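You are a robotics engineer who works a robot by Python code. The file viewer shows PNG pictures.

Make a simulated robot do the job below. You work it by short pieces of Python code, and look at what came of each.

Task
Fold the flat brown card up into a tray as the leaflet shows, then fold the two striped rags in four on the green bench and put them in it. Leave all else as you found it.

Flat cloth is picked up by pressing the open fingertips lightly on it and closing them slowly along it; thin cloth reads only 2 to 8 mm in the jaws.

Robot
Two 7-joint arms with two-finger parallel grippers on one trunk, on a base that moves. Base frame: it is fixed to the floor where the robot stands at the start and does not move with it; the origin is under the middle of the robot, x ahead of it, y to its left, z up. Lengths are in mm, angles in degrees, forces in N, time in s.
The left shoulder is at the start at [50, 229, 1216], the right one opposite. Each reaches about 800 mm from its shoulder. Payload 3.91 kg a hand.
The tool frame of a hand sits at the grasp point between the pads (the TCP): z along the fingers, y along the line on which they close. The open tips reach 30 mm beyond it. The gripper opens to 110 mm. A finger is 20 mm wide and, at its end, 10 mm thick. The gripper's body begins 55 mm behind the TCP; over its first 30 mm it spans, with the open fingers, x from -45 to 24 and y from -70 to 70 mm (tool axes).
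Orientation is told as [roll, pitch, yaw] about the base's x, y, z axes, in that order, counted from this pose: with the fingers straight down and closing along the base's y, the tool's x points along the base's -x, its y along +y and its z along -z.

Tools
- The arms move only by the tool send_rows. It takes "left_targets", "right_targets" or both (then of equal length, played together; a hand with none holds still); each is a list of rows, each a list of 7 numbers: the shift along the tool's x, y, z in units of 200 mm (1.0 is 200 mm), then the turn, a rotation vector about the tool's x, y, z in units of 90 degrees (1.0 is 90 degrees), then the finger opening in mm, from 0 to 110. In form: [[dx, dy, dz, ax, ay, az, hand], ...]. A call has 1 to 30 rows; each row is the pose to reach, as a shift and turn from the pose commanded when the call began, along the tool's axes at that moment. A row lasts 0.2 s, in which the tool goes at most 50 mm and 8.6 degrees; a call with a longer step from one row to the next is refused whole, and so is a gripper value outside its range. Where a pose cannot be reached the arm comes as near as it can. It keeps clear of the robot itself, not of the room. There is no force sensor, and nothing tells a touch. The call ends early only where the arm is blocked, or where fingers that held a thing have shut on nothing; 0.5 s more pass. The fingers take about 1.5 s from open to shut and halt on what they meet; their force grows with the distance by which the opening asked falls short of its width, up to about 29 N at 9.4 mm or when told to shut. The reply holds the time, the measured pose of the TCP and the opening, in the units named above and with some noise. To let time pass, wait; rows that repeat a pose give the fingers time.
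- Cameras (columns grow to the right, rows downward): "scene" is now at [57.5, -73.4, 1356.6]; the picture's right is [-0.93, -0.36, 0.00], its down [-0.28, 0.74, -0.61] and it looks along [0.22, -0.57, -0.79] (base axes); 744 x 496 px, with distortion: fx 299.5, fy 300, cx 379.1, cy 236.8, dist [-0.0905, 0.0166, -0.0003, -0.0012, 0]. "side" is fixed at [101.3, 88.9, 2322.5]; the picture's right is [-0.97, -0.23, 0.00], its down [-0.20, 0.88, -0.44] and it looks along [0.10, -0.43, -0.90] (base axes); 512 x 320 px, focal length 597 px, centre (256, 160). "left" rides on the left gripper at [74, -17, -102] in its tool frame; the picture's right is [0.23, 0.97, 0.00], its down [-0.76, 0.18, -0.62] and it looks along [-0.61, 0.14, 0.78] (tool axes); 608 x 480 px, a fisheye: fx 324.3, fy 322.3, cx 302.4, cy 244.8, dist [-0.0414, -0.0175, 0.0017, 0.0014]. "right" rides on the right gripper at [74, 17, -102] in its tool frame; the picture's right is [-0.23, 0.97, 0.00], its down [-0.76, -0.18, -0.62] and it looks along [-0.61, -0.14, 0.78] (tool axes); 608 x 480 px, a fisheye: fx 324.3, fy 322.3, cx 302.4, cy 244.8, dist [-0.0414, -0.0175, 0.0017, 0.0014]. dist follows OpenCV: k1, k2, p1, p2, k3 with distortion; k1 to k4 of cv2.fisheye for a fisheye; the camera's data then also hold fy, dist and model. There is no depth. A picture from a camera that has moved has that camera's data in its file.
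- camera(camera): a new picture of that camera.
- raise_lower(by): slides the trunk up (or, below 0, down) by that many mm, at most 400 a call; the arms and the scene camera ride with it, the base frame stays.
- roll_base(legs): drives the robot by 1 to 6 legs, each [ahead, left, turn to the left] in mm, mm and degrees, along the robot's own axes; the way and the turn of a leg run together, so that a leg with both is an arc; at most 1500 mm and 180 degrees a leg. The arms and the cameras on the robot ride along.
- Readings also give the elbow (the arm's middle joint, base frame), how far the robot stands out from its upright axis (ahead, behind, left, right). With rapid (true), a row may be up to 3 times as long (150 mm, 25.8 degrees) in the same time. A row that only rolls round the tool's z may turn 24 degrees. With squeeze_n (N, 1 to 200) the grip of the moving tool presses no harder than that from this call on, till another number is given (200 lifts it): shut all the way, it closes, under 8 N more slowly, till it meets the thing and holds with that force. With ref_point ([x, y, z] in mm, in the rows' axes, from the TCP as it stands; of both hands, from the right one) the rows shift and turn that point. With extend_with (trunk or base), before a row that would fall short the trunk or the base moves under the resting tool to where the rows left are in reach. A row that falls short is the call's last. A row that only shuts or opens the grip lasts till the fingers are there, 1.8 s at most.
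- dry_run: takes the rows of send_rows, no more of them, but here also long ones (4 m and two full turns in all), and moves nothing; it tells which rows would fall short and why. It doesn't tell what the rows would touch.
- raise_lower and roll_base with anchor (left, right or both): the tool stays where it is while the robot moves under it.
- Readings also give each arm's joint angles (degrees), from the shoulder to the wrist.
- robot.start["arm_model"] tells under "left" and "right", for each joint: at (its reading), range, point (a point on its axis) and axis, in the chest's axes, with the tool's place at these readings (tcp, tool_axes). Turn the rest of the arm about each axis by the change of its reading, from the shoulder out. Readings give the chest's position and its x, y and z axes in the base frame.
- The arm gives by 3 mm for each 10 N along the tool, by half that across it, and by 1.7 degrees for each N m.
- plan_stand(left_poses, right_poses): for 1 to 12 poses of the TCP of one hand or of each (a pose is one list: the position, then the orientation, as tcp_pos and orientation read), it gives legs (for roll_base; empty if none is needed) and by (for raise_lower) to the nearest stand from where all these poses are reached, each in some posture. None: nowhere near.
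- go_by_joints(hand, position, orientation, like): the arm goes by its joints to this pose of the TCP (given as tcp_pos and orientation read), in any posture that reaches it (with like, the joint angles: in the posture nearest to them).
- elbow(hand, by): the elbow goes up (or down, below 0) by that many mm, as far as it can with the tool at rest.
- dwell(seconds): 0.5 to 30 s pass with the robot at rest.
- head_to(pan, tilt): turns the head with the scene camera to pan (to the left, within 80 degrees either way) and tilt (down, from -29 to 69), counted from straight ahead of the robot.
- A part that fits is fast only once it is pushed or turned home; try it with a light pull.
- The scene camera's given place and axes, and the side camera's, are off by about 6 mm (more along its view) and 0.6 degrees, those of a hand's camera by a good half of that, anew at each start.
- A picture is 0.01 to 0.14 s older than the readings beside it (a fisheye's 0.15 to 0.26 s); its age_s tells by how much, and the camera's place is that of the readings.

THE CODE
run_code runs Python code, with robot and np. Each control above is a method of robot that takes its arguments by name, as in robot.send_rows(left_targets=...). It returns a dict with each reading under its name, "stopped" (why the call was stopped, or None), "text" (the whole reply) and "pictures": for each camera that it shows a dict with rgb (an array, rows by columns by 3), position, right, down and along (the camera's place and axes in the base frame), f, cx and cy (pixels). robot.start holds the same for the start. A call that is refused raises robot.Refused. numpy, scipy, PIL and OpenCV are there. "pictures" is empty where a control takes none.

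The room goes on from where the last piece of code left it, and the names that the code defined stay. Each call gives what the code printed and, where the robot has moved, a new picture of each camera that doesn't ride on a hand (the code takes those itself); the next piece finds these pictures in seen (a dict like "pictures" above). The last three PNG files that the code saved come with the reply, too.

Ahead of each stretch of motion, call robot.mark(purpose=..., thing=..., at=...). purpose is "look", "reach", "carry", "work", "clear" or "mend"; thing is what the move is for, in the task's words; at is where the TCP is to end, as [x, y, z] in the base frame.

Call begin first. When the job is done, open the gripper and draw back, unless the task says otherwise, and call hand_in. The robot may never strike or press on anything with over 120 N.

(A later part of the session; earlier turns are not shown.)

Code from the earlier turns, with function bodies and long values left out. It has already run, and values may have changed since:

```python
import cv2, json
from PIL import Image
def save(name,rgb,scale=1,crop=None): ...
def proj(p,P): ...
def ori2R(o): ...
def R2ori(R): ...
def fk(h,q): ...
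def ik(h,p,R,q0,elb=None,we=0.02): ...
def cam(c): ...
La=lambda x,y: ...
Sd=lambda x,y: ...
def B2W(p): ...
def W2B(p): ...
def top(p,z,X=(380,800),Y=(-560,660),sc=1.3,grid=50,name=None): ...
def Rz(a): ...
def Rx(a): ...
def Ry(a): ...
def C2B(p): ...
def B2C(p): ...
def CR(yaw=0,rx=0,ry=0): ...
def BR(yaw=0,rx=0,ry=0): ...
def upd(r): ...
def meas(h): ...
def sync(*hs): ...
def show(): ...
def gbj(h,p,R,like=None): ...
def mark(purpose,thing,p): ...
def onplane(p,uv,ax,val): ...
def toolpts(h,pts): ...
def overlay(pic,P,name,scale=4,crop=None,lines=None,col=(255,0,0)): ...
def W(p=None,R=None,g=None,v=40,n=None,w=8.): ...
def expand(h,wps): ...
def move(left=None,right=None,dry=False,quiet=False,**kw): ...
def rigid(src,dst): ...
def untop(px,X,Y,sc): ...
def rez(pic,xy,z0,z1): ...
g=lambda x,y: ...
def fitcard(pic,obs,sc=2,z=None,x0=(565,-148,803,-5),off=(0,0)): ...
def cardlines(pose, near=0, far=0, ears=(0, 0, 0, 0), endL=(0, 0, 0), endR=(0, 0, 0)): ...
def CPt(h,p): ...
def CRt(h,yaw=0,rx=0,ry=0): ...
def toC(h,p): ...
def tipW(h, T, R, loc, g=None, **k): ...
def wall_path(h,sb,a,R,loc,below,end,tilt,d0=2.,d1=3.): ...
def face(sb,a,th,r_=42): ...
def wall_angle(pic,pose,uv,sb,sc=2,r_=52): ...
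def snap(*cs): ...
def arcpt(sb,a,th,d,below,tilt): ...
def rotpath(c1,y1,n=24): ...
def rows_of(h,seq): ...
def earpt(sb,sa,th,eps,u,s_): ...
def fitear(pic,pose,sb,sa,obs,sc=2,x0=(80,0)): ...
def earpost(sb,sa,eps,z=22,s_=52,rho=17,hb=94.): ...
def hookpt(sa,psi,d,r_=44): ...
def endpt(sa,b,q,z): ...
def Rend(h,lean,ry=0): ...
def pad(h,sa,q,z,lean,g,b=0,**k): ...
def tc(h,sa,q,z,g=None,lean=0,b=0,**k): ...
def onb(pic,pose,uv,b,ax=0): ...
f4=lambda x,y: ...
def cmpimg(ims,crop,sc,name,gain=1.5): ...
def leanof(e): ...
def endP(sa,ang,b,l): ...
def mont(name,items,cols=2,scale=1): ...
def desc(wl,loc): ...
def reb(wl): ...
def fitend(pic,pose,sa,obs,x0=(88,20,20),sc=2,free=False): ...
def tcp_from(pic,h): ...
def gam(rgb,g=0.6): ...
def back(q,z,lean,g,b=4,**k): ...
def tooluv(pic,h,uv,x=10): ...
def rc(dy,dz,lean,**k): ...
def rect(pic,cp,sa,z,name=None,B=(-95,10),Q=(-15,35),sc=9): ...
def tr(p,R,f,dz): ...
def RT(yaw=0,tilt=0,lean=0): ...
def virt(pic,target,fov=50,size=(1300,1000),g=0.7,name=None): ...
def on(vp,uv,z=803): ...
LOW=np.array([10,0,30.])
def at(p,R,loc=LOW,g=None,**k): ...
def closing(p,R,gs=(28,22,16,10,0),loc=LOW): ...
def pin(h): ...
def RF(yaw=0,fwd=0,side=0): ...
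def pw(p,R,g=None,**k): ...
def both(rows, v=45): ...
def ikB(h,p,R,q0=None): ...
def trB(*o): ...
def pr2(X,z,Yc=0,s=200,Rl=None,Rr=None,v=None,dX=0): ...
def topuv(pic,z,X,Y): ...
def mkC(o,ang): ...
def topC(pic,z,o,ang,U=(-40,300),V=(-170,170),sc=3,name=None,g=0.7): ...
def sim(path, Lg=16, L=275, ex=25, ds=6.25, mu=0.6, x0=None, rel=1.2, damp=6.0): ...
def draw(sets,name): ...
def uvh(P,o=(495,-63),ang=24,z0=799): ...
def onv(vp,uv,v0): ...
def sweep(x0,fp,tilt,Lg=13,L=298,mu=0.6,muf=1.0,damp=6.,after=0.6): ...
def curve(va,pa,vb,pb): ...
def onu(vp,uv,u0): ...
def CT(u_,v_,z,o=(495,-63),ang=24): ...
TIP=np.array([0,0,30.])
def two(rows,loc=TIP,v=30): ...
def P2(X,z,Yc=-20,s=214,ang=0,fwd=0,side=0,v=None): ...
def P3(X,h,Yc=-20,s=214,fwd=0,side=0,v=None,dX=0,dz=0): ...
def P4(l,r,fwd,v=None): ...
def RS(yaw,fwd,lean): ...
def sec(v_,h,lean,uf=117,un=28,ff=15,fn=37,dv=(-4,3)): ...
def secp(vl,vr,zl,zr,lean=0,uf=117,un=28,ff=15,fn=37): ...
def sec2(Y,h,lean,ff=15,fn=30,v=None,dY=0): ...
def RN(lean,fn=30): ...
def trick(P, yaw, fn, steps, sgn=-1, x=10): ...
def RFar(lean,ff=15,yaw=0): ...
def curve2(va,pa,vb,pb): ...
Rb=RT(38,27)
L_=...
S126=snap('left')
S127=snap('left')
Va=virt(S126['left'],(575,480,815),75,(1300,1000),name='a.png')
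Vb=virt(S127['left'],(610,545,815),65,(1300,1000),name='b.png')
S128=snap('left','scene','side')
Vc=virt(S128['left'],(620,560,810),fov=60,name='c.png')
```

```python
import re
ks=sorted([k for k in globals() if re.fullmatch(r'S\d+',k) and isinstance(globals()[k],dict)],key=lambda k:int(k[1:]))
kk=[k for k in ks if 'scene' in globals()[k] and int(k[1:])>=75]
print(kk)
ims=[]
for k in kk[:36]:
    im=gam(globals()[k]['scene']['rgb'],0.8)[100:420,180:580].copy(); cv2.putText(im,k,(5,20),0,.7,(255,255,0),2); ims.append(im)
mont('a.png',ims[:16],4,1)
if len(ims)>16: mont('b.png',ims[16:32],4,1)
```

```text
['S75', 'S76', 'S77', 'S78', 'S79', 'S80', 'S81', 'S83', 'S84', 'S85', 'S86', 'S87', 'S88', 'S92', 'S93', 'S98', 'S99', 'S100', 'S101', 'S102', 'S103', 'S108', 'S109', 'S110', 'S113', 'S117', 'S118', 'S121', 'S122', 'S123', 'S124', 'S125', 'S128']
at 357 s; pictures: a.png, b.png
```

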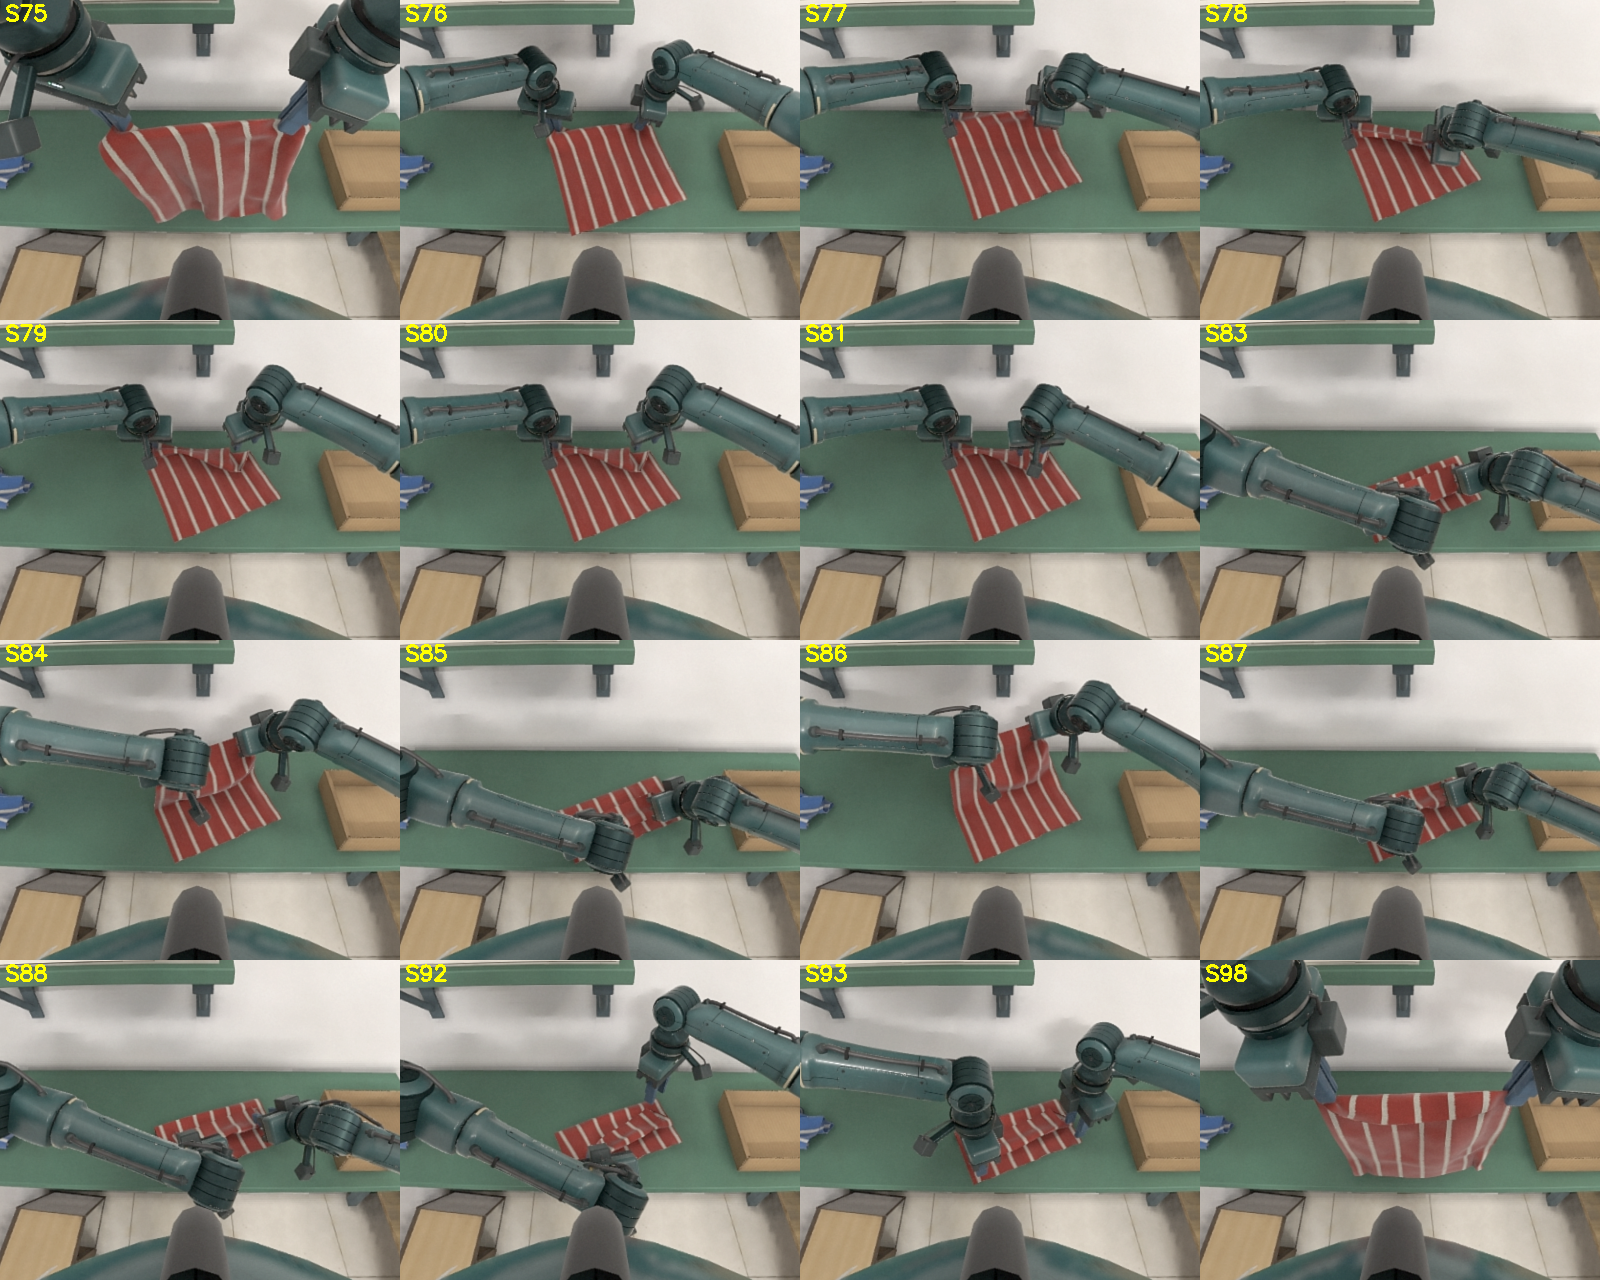

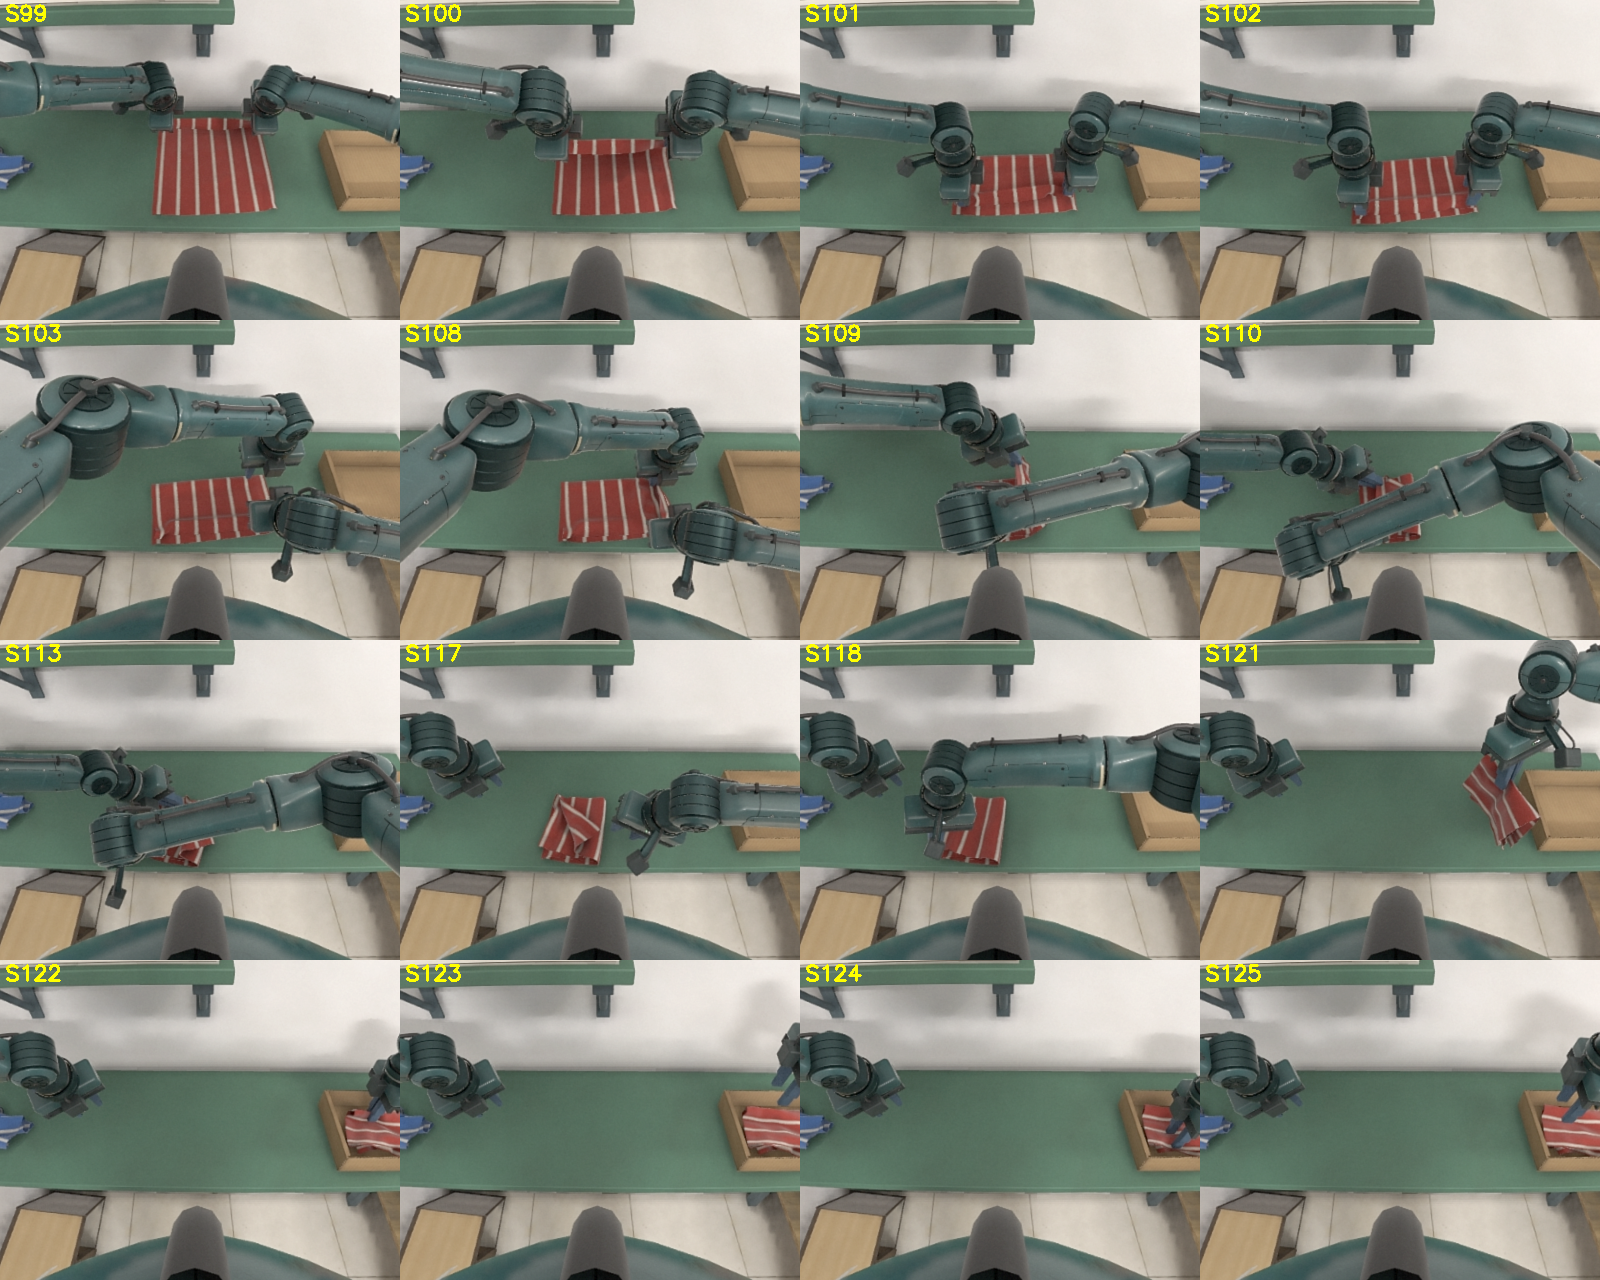

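```python
Va2=virt(S126['left'] if 'left' in S126 else S126,(635,570,812),fov=26,name='a.png')
Vb2=virt(S128['left'],(635,570,812),fov=33,name='b.png')
Vs2=virt(S128['scene'],(635,570,812),fov=10,name='c.png')
```

```text
at 357 s; pictures: a.png, b.png, c.png
```

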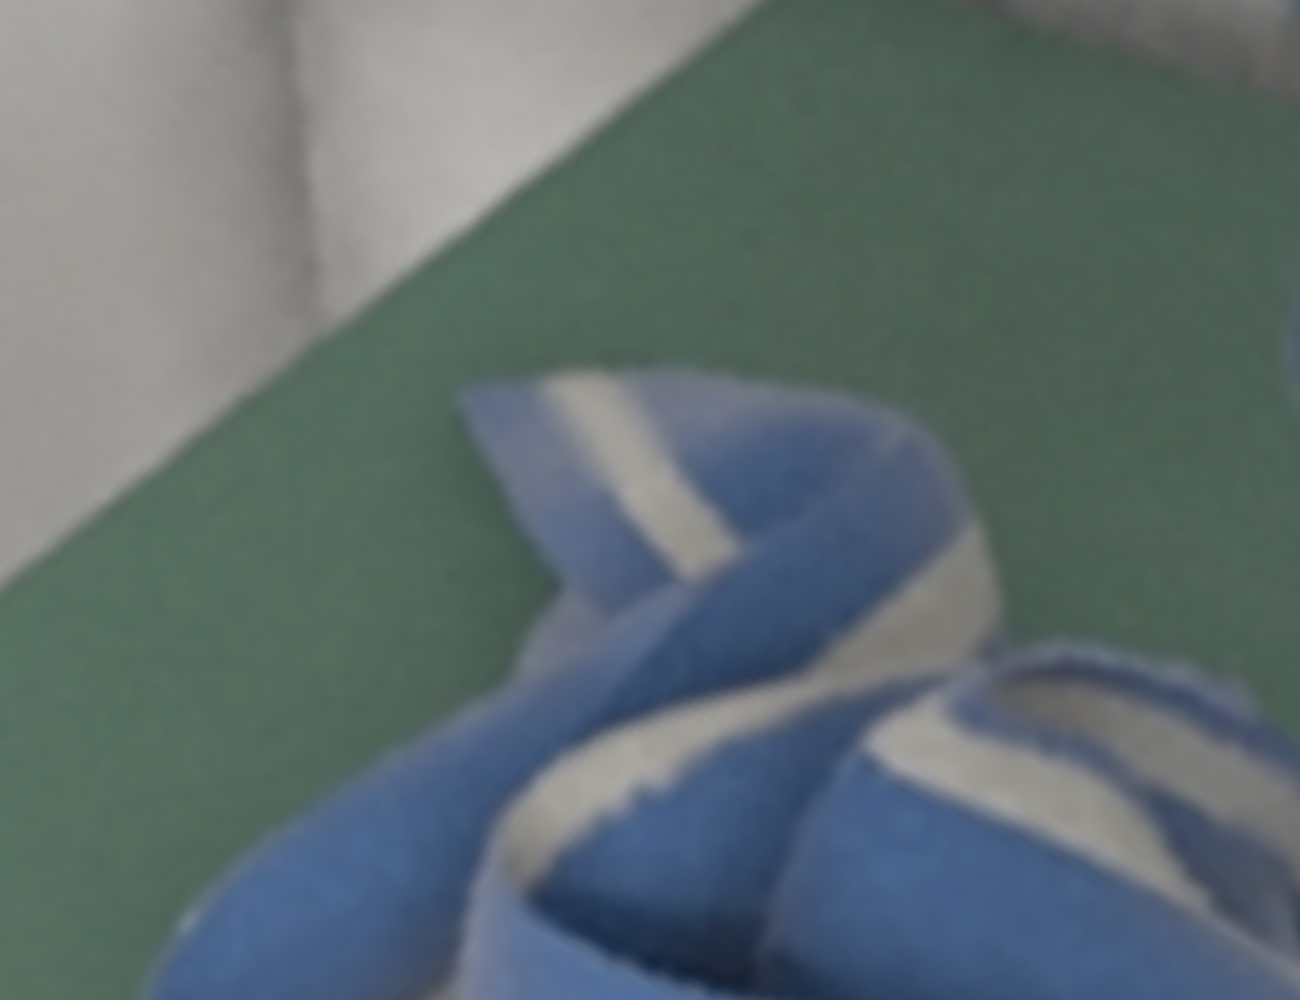

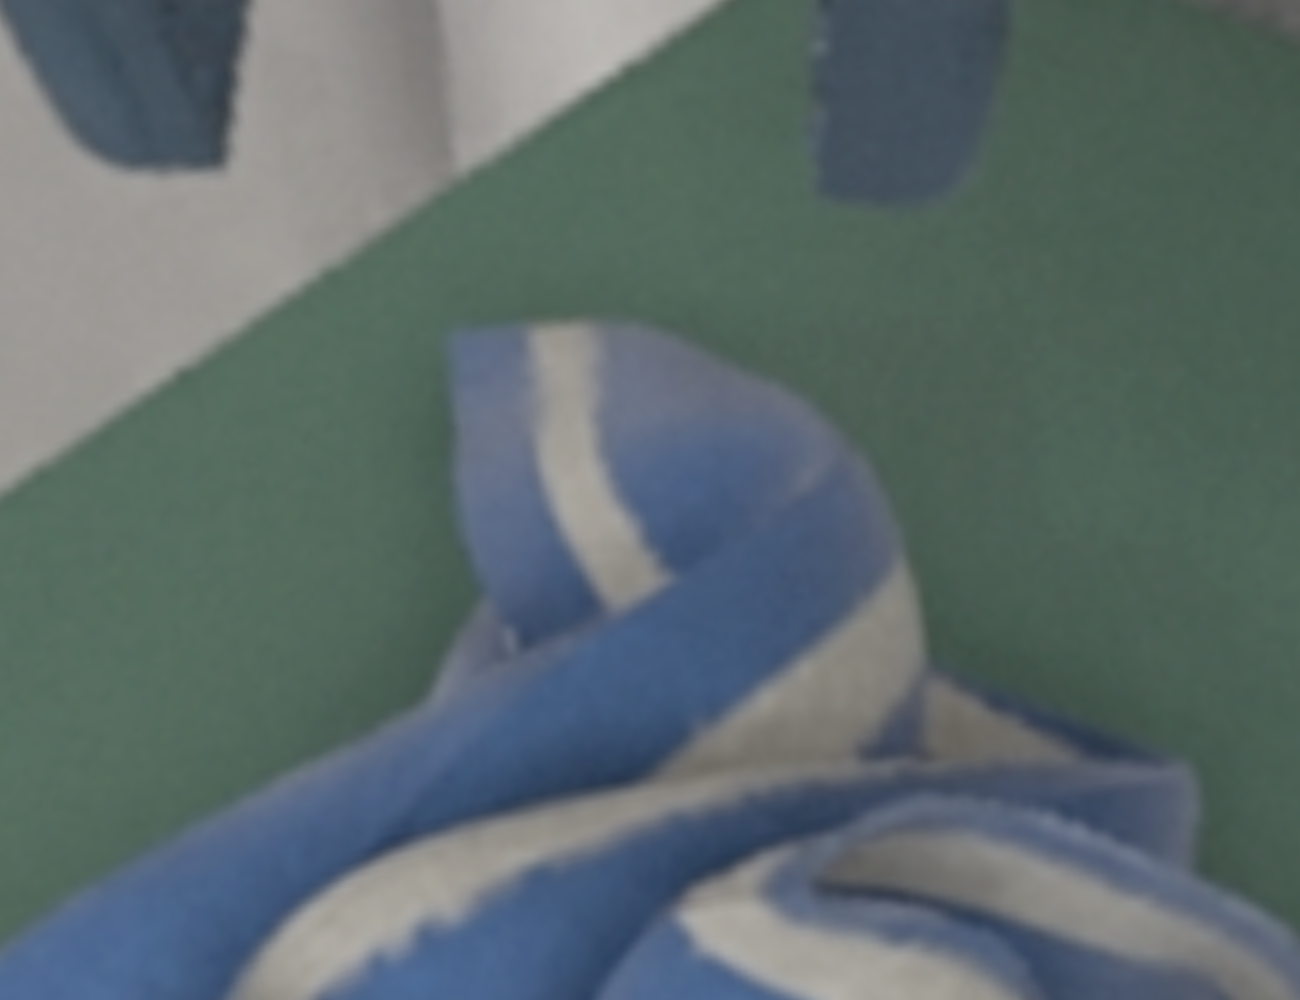

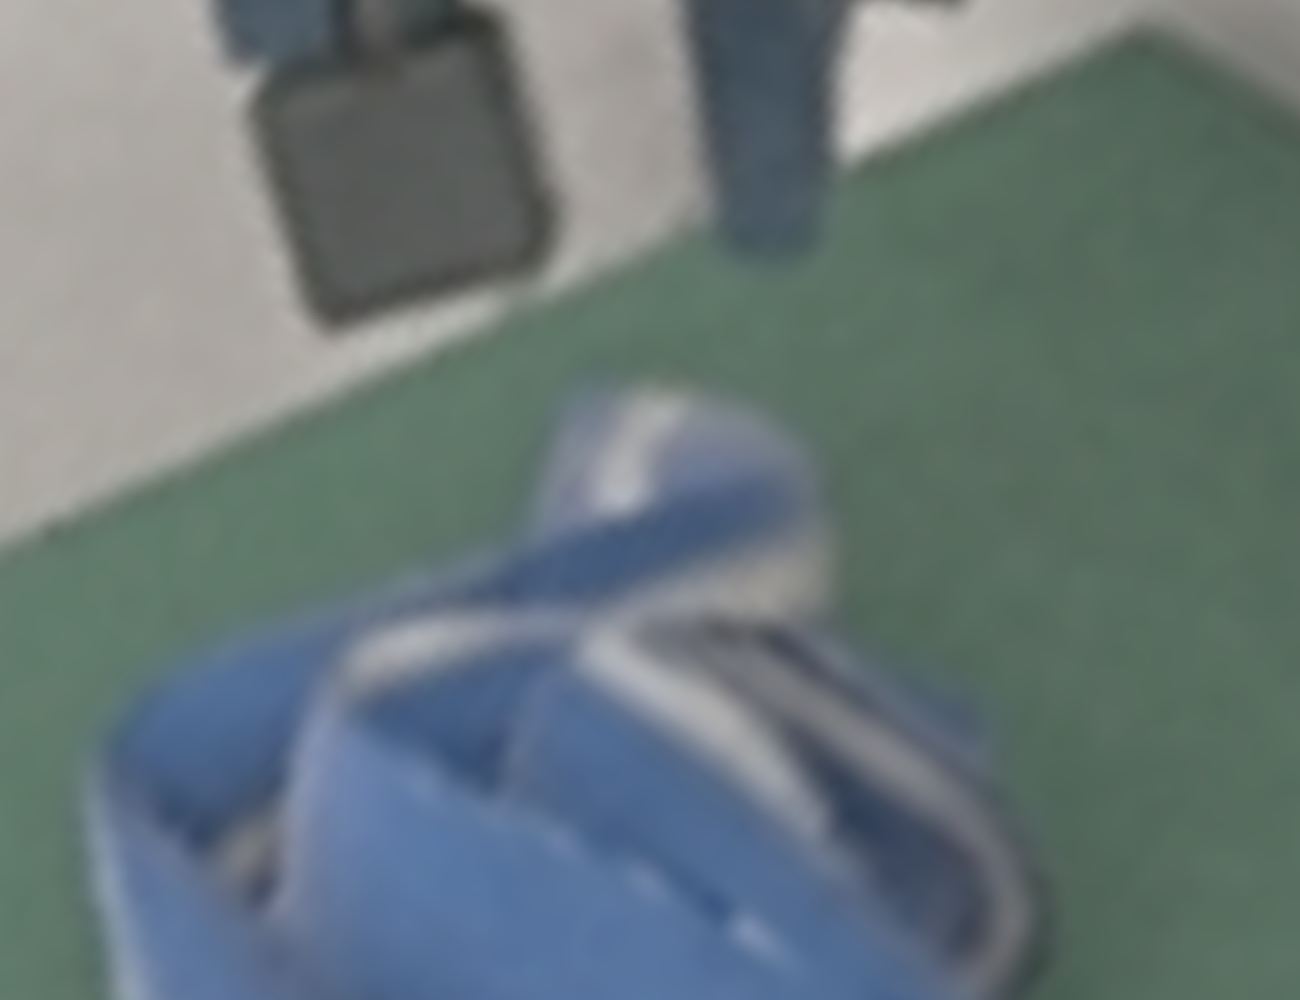

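```python
for nm,a,b in [('corner',(455,393),(447,330)),('st l',(540,377),(525,325)),('st r',(612,372),(600,322)),('apex',(912,415),(858,452)),('st2 a',(975,520),(903,557)),('st2 b',(1000,625),(925,672)),('crease',(890,437),(815,468)),('loop',(865,745),(675,912))]:
    print(nm,trB((Va2,a),(Vb2,b)), on(Vb2,b,807))
```

```text
corner (array([631.4, 594.1, 820.6]), [2.0, 2.0]) [643.2 609.  807. ]
st l (array([633.1, 584. , 825.9]), [2.1, 2.1]) [649.8 603.1 807. ]
st r (array([638.8, 578.9, 825.4]), [2.4, 2.4]) [656.  597.2 807. ]
apex (array([624.7, 535.9, 845.9]), [2.0, 2.0]) [659.2 562.  807. ]
st2 a (array([624.8, 529.6, 837. ]), [2.9, 2.9]) [650.2 548.8 807. ]
st2 b (array([625.4, 526.3, 824.9]), [2.8, 2.8]) [639.4 537.6 807. ]
crease (array([618.8, 535.3, 847.9]), [2.5, 2.5]) [654.2 563.8 807. ]
loop (array([579.1, 514.4, 851.5]), [1.8, 1.8]) [602.3 536.8 807. ]
at 357 s; pictures: none, as the robot has not moved
```

```python
kk=[k for k in ks if 'side' in globals()[k]]
print(kk, W2B(S128['side']['position']))
# average the unoccluded ones
pics=[globals()[k]['side'] for k in kk]
stack=np.array([p['rgb'] for p in pics],float)
med=np.median(stack,0)
Pm=dict(S128['side']); Pm['rgb']=med.astype(np.uint8)
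topC(Pm,820,(0,0),0,U=(490,680),V=(360,640),sc=4.5,name='a.png')
kk2=[k for k in ks if 'scene' in globals()[k] and int(k[1:])>=99]
for k in kk2: print(k,W2B(globals()[k]['scene']['position']).round(1),end='; ')
```

```text
['S1', 'S2', 'S41', 'S64', 'S80', 'S83', 'S84', 'S85', 'S86', 'S87', 'S88', 'S92', 'S98', 'S99', 'S100', 'S101', 'S102', 'S103', 'S109', 'S110', 'S111', 'S113', 'S115', 'S116', 'S117', 'S118', 'S122', 'S123', 'S125', 'S128'] [ -73.5  112.9 2322.5]
S99 [ 175.9    1.2 1347.7]; S100 [ 175.8    1.2 1348.1]; S101 [ 175.6    1.2 1348.5]; S102 [ 175.9    1.2 1348.3]; S103 [ 175.8    1.3 1348.3]; S108 [ 174.7    1.6 1348.3]; S109 [ 175.7    1.6 1347.7]; S110 [ 175.8    1.1 1347.9]; S113 [ 175.8    1.2 1348.2]; S117 [ 175.7    1.  1348.8]; S118 [ 176.     1.1 1348.1]; S121 [ 175.8    1.1 1347.3]; S122 [ 175.6    1.3 1348.1]; S123 [ 175.9    1.3 1348.5]; S124 [ 175.6    1.5 1347.3]; S125 [ 175.8    1.2 1348.6]; S128 [ 175.8    1.3 1348.2];
at 357 s; pictures: a.png
```

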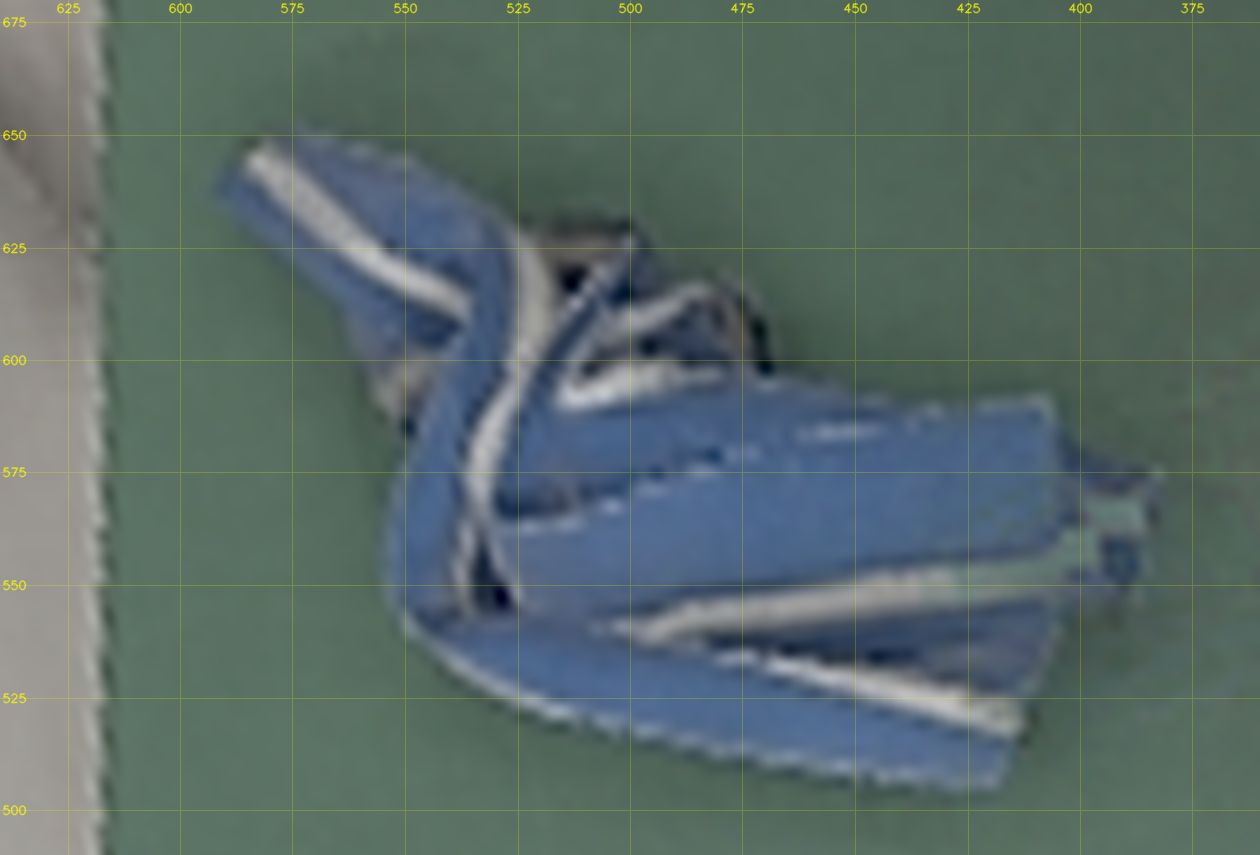

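```python
Rl=RT(38,27)
mark('reach','blue striped rag',(624,568,834))
r=move(left=[at((626,570,848),Rl,LOW,g=48,v=25),W(n=1)])
S129=snap('left')
Vd2=virt(S129['left'],(635,570,812),fov=42,name='a.png')
print(W2B(Vd2['position']))
```

```text
l B [622.8 566.8 879.4] err [ 0.5 -0.3  0.1] rot [-0.1  0.2  0.3] ori [  0.  -26.8  38.3] g 48.1 elb [ 279.  490. 1164.] q [  79.   60. -104.   60.   75.  -47.   50.]
r B [ 517.4 -301.   954.4] err [ 0.5 -1.  -0.4] rot [-0.   0.2  0.1] ori [-5.8 -0.5 85.1] g 35.9 elb [ 274. -495. 1194.] q [ 88.  63. -98. 107.  82. -76. -40.]
t 358.6 stopped None chest [  64.     0.7 1201.4]
[545.2 483.1 937.6]
at 359 s; pictures: scene, side, a.png
```

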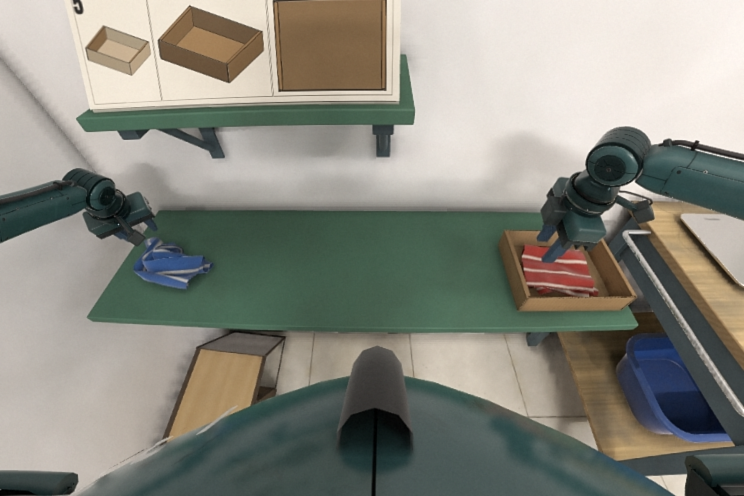

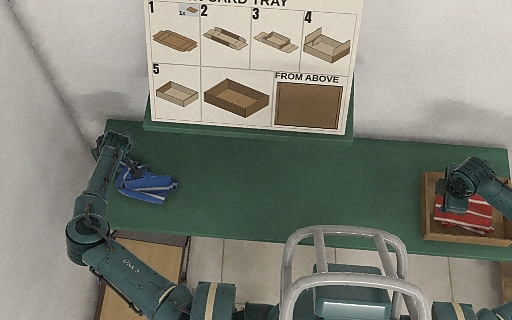

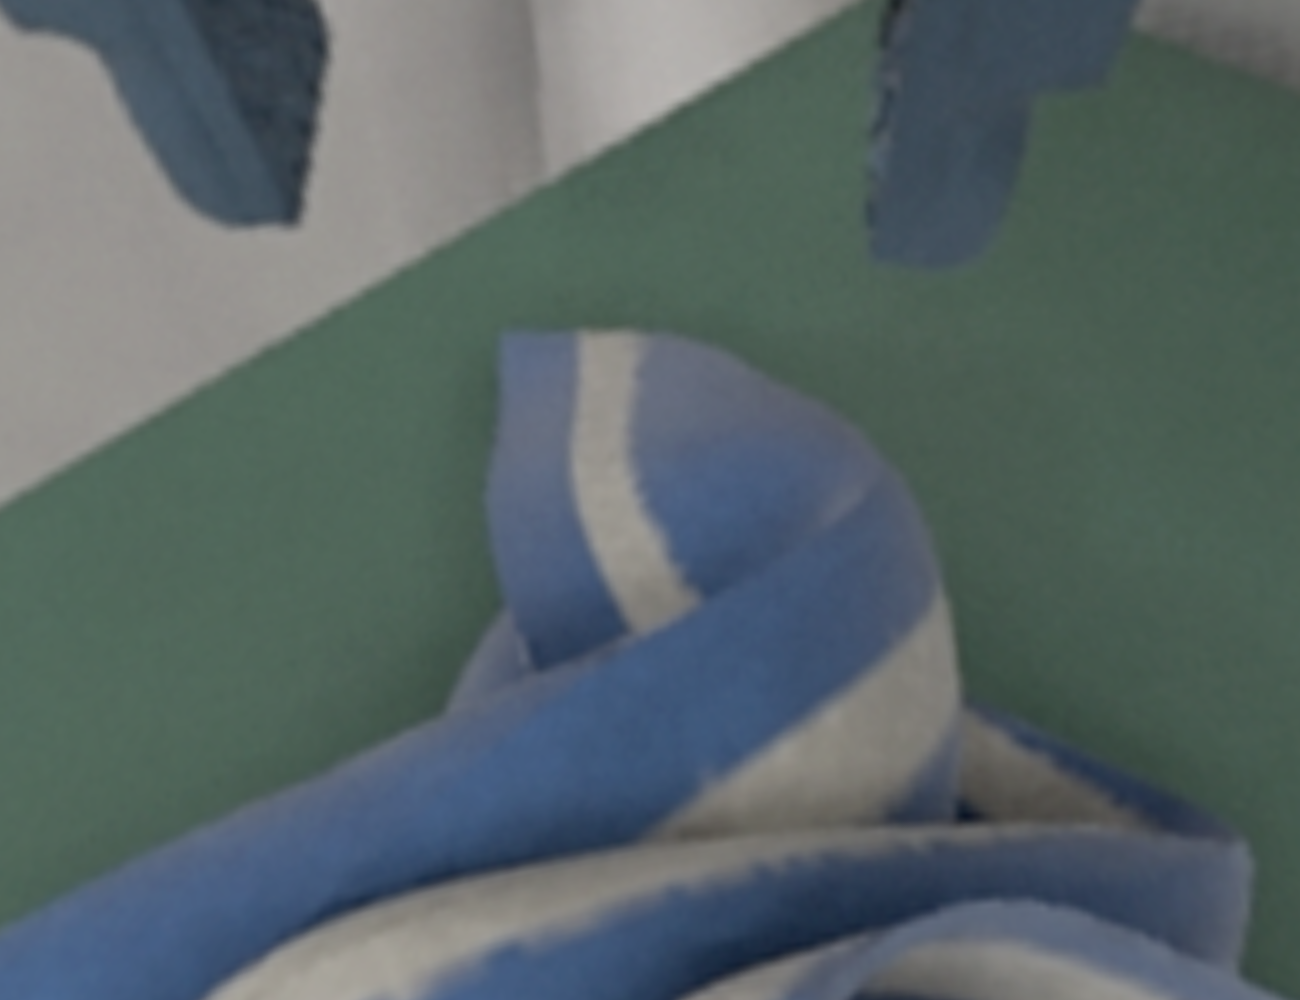

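```python
for nm,a,b,d in [('corner',(455,393),(447,330),(498,331)),('st l',(540,377),(525,325),(578,330)),('st r',(612,372),(600,322),(648,331))]:
    print(nm,trB((Va2,a),(Vb2,b),(Vd2,d)),trB((Vb2,b),(Vd2,d)),on(Vd2,d,810),on(Vd2,d,820))
def ovl(vp,p,R,g,loc=LOW,name='a.png',col=(255,255,0),im=None):
    im=np.ascontiguousarray(vp['rgb'].copy()) if im is None else im
    t=np.array(p,float)-R@np.array(loc,float)
    for s in(1,-1):
        c=[[10,s*g/2,30],[-10,s*g/2,30],[-10,s*(g/2+10),30],[10,s*(g/2+10),30]]
        P=np.array([t+R@np.array(x,float) for x in c]); uv=proj(vp,B2W(P)).astype(np.int32)
        cv2.polylines(im,[uv.reshape(-1,1,2)],True,col,2)
    if name: Image.fromarray(im).save(name)
    return im
im=ovl(Vd2,(626,570,848),Rl,48,col=(255,0,0))
im=ovl(Vd2,(631,576,820),Rl,44,col=(0,255,0),im=im)
im=ovl(Vd2,(631,576,807),Rl,44,im=im)
```

```text
corner (array([639.4, 600.7, 813.2]), [2.2, 2.7, 2.0]) (array([700.9, 675. , 734.3]), [1.6, 1.6]) [644.2 603.8 810. ] [636.4 594.4 820. ]
st l (array([641.9, 590.5, 817.9]), [2.1, 3.0, 2.2]) (array([687. , 639.5, 763.8]), [2.3, 2.3]) [650.9 597.2 810. ] [642.6 588.3 820. ]
st r (array([647. , 584.5, 818.2]), [2.4, 3.0, 2.1]) (array([615. , 553.9, 856.5]), [2.3, 2.3]) [656.5 591.1 810. ] [647.8 582.7 820. ]
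at 359 s; pictures: a.png
```

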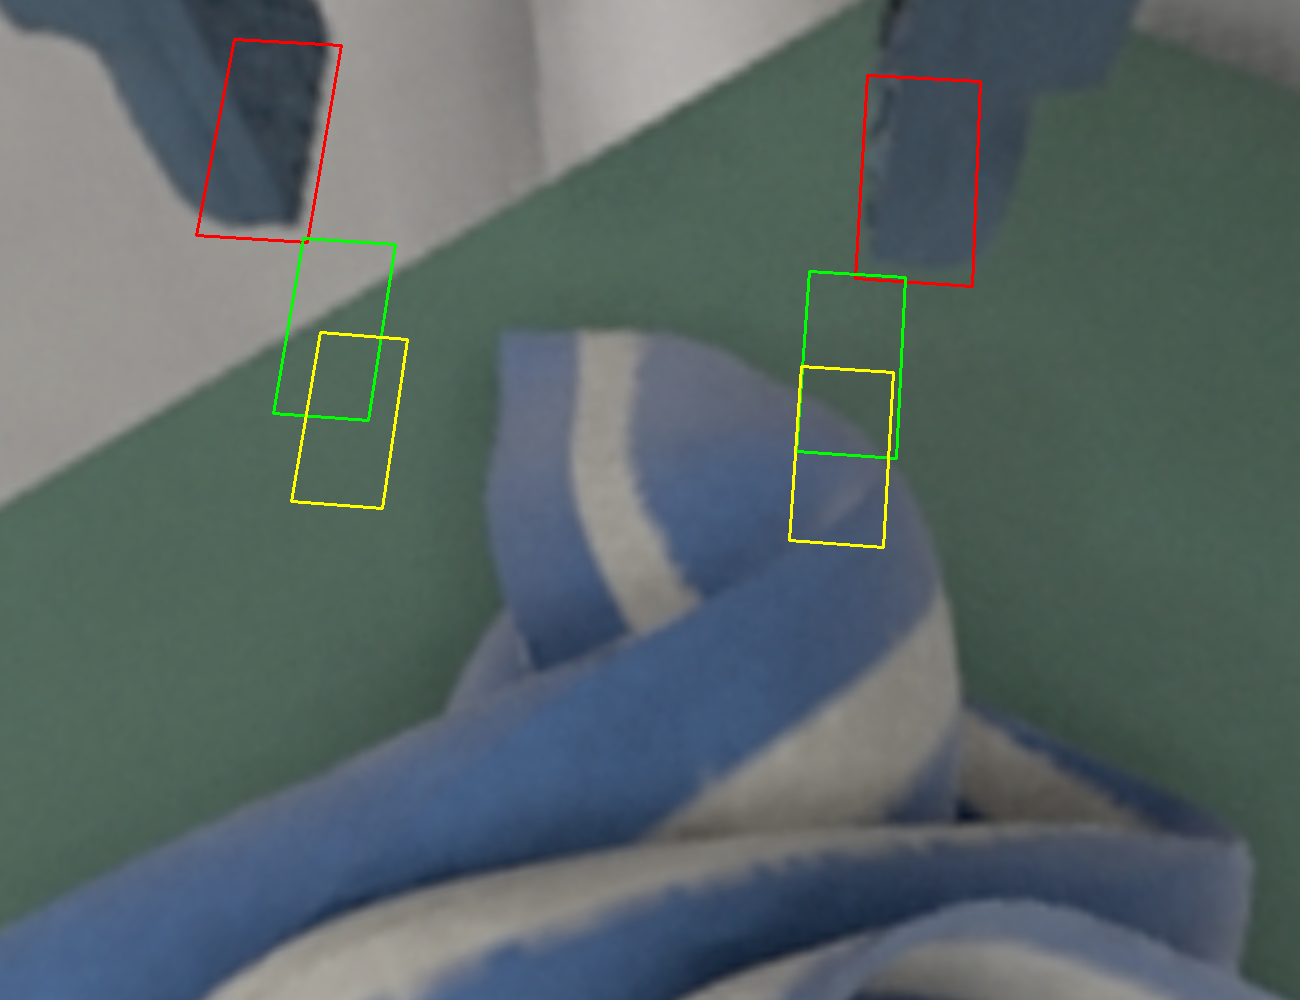

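```python
mark('reach','blue striped rag',(631,569,838))
r=move(left=[at((633.5,571.5,822),Rl,LOW,g=44,v=15),at((633.5,571.5,806),Rl,LOW,g=44,v=8),W(n=1)])
S130=snap('left'); V1=virt(S130['left'],(635,570,812),fov=55)
r=move(left=[W(g=g_,n=1) for g_ in (36,28,20,13,6,0,0)])
S131=snap('left'); V2=virt(S131['left'],(635,570,812),fov=55)
mont('a.png',[V1['rgb'],V2['rgb']],2,0.65)
```

```text
l B [630.  568.4 837.1] err [ 0.2 -0.2 -0.2] rot [-0.1  0.1 -0.1] ori [  0.  -26.9  37.9] g 43.9 elb [ 298.  472. 1144.] q [  74.   54. -106.   51.   80.  -41.   47.]
r B [ 517.4 -301.   954.3] err [ 0.5 -1.  -0.5] rot [-0.   0.2  0.1] ori [-5.8 -0.5 85.1] g 35.9 elb [ 274. -495. 1194.] q [ 88.  63. -98. 107.  82. -76. -40.]
t 359.7 stopped None chest [  64.     0.7 1201.8]
l B [630.  568.3 837.2] err [ 0.2 -0.3 -0.1] rot [-0.1  0.1 -0.1] ori [  0.  -26.9  37.9] g 3.4 elb [ 298.  472. 1144.] q [  74.   54. -106.   51.   80.  -41.   47.]
r B [ 517.4 -301.   954.3] err [ 0.5 -1.  -0.5] rot [-0.   0.2  0.1] ori [-5.8 -0.5 85.1] g 35.9 elb [ 274. -495. 1194.] q [ 88.  63. -98. 107.  82. -76. -40.]
t 362.5 stopped None chest [  63.9    0.6 1201.8]
at 363 s; pictures: scene, side, a.png
```

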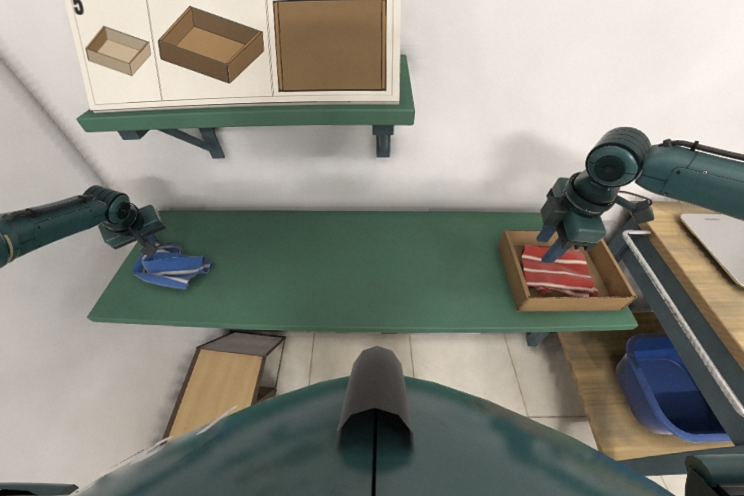

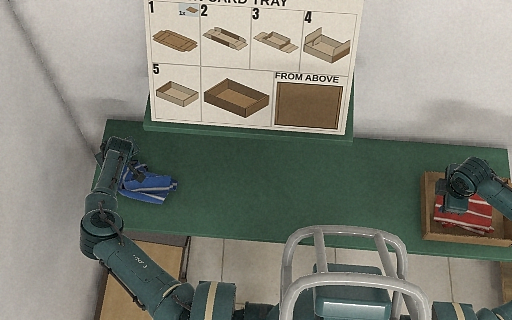

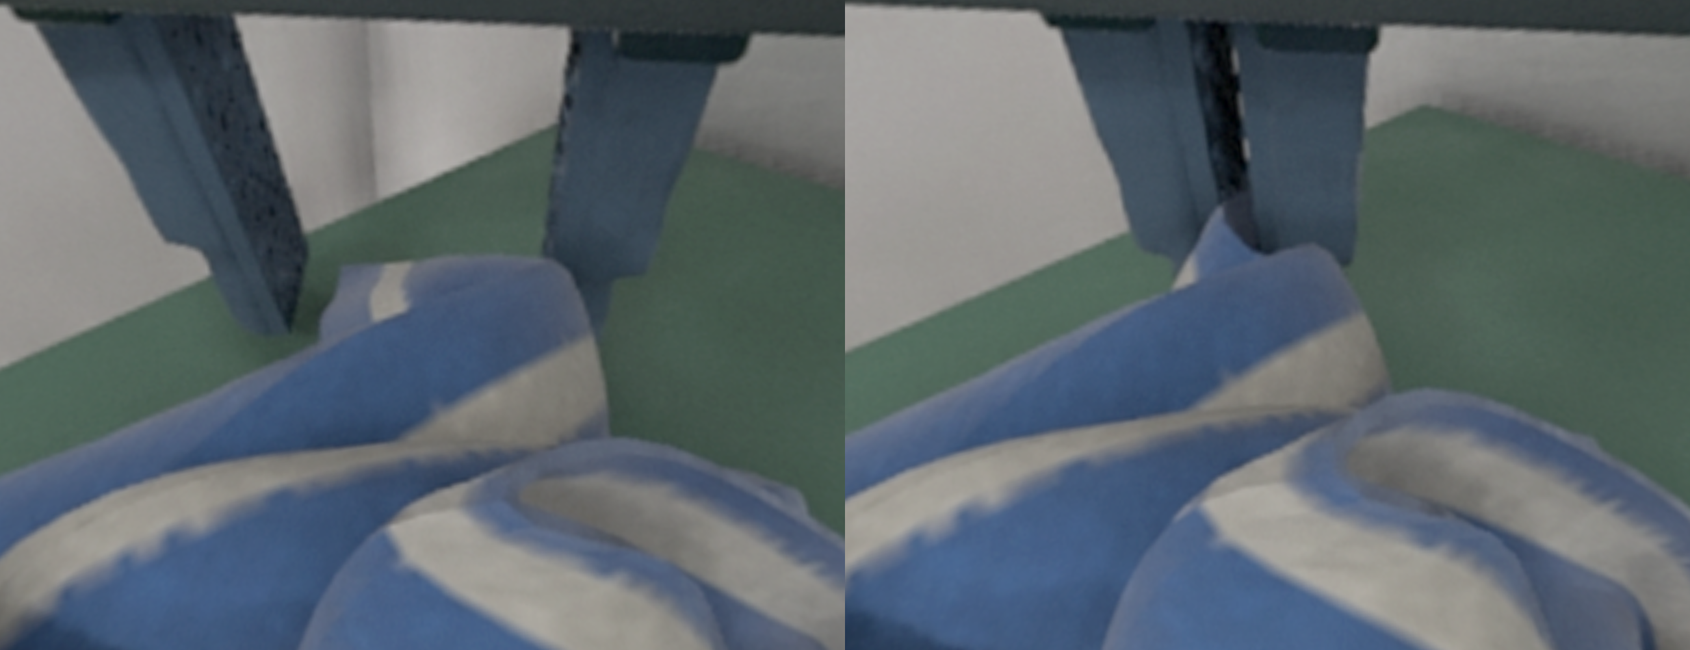

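```python
am=robot.start['arm_model']['left']; print([j['range'] for j in am['joints']] if 'joints' in am else am)
wl=[at((612,554,875),RT(38,27),TIP,v=30),at((480,470,1000),RT(48,18),TIP),at((420,300,1130),RT(68,8),TIP),at((410,40,1200),RT(90,0),TIP),W(n=1)]
move(left=wl,dry=True)
q=None
for p,R in [((410,40,1200),RT(90,0)),((400,110,1060),RF(90,10,-6)),((375,110,900),RF(90,0,0)),((520,110,860),RF(90,20,0)),((680,110,830),RF(90,28,0)),((570,110,900),RF(90,35,0)),((470,110,815),RF(90,0,0))]:
    w=at(p,R,TIP); o=ikB('left',w['p'],R); print(p,o)
```

```text
{'at': [95.11, 2.41, -90.9, 86.68, -84.67, 89.25, -95.63], 'range': [[-66.0, 170.0], [-23.0, 147.0], [-147.0, 147.0], [2.0, 144.0], [-164.0, 164.0], [-115.0, 115.0], [-172.0, 172.0]], 'point': [[50.0, 164.6, 0.0], [50.0, 229.0, 0.0], [142.5, 232.9, 8.3], [359.4, 222.1, 27.3], [388.9, 128.5, 28.5], [409.5, -74.4, 27.1], [409.3, -74.8, -27.9]], 'axis': [[0.0, -1.0, 0.0], [-0.089, 0.0, 0.996], [-0.9951, -0.0421, -0.0889], [0.0884, 0.0158, -0.996], [-0.1009, 0.9949, 0.0068], [0.9949, 0.101, -0.0035], [0.0028, 0.0067, 1.0]], 'slides': [False, False, False, False, False, False, False], 'tcp': [408.9, -75.7, -162.9], 'tool_axes': [[-1.0, -0.0029, 0.0028], [-0.0029, 1.0, -0.0067], [-0.0028, -0.0067, -1.0]]}
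22 rows; every row is in reach
(410, 40, 1200) (array([ 138.5,   21.1, -104.1,  102.1,  134.8,  -87.2,  163.7]), np.float64(0.00097340681392376), array([[ 113.1,  165.4, 1201.8],
       [ 112.7,  229.8, 1201.8],
       [ 170. ,  263.6, 1266.8],
       [ 312.2,  324.3, 1420.5],
       [ 352.8,  235.5, 1429.9],
       [ 410. ,   40. , 1420. ],
       [ 410. ,   40. , 1365. ]]))
(400, 110, 1060) (array([ 146.8,   31.4, -131.9,  133.6,  114.8,  -50.3,  169. ]), np.float64(0.002452529856089247), array([[ 113.1,  165.4, 1201.8],
       [ 112.7,  229.8, 1201.8],
       [ 155.9,  278.5, 1268.2],
       [ 272.2,  379.5, 1422.5],
       [ 312.8,  299.7, 1382.1],
       [ 362. ,  133. , 1275.5],
       [ 371.5,  127.3, 1221.6]]))
(375, 110, 900) (array([  44. ,   33. ,  -60.5,  128.7,   59.6, -112. ,  169. ]), np.float64(2.4105654373556913), array([[ 113.1,  165.4, 1201.8],
       [ 112.7,  229.8, 1201.8],
       [ 166.7,  280.7, 1145.8],
       [ 306.4,  384.9, 1014.8],
       [ 340.7,  297. , 1041.8],
       [ 376.1,  111.6, 1119. ],
       [ 376.1,  111.4, 1064. ]]))
(520, 110, 860) (array([ 66.2,  35.5, -88.1, 111.2,  48. , -81.3, 168. ]), np.float64(0.0013233508339781717), array([[ 113.1,  165.4, 1201.8],
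       [ 112.7,  229.8, 1201.8],
       [ 181.7,  284.2, 1171.3],
       [ 353.6,  395.1, 1096. ],
       [ 394.9,  307.2, 1081.5],
       [ 444.7,  110. , 1066.7],
       [ 463.6,  110. , 1015.1]]))
(680, 110, 830) (array([ 68.7,  22.5, -89.4,  74.1,  47.7, -62.2, 151.9]), np.float64(0.0012308146094361302), array([[ 113.1,  165.4, 1201.8],
       [ 112.7,  229.8, 1201.8],
       [ 192.5,  265.9, 1170.6],
       [ 386.1,  331.6, 1094.9],
       [ 457. ,  269.1, 1068.4],
       [ 576.7,  110. , 1024.2],
       [ 602.5,  110. ,  975.7]]))
(570, 110, 900) (array([ 60.9,  35.2, -79.7, 112.4,  31.8, -83. , 165.7]), np.float64(0.0012835058383664384), array([[ 113.1,  165.4, 1201.8],
       [ 112.7,  229.8, 1201.8],
       [ 178.8,  283.8, 1164.9],
       [ 344.8,  393.9, 1076.2],
       [ 388.5,  306.1, 1071.9],
       [ 443.8,  110. , 1080.2],
       [ 475.3,  110. , 1035.2]]))
(470, 110, 815) (array([  74.3,   32.3, -101.7,  102.8,   72. ,  -73.9,  164.1]), np.float64(0.0012714012137704281), array([[ 113.1,  165.4, 1201.8],
       [ 112.7,  229.8, 1201.8],
       [ 188.1,  279.9, 1180.6],
       [ 373.2,  380.3, 1124.3],
       [ 416.3,  298.4, 1091.7],
       [ 470. ,  110. , 1035. ],
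       [ 470. ,  110. ,  980. ]]))
at 363 s; pictures: scene, side
```

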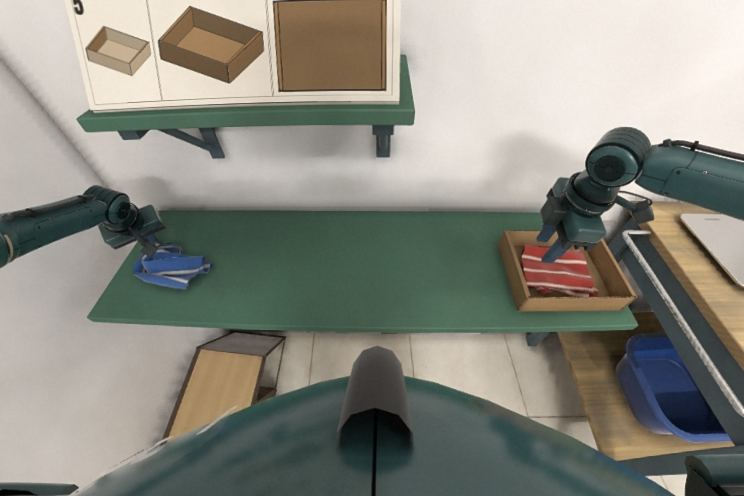

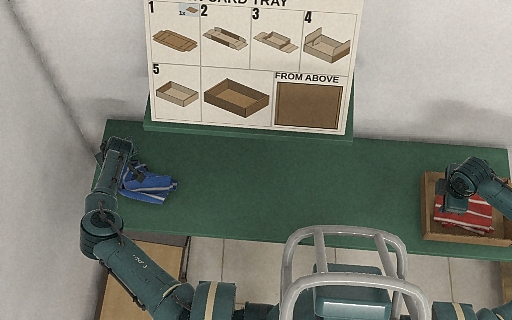

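```python
mark('carry','blue striped rag',(410,60,1215))
wl=[at((614,556,860),RT(38,27),TIP,v=20),at((480,470,1000),RT(42,18),TIP,v=35),at((420,300,1130),RT(52,10),TIP,v=35),at((410,100,1180),RT(60,5),TIP,v=30),at((410,60,1185),RT(60,5),TIP,v=14),W(n=2)]
r=move(left=wl)
S132=snap('left','scene','right','side')
mont('a.png',[gam(S132['left']['rgb'],.7),gam(S132['right']['rgb'],.7)],2,1.3)
Vs=virt(S132['scene'],(410,60,1020),fov=50,name='b.png')
```

```text
l B [ 408.9   57.4 1214.7] err [ 0.2 -0.4 -0.2] rot [-0.1 -0.2 -0.1] ori [-0.2 -5.  59.9] g 3.1 elb [ 357.  338. 1360.] q [ 123.   24.  -87.  106.  120. -100.  144.]
r B [ 517.4 -300.8  954.4] err [ 0.5 -0.8 -0.4] rot [-0.   0.2  0.1] ori [-5.8 -0.5 85.1] g 35.9 elb [ 273. -495. 1192.] q [ 87.  63. -98. 107.  82. -77. -40.]
t 368.2 stopped None chest [  63.9    0.8 1201.5]
at 368 s; pictures: scene, side, a.png, b.png
```

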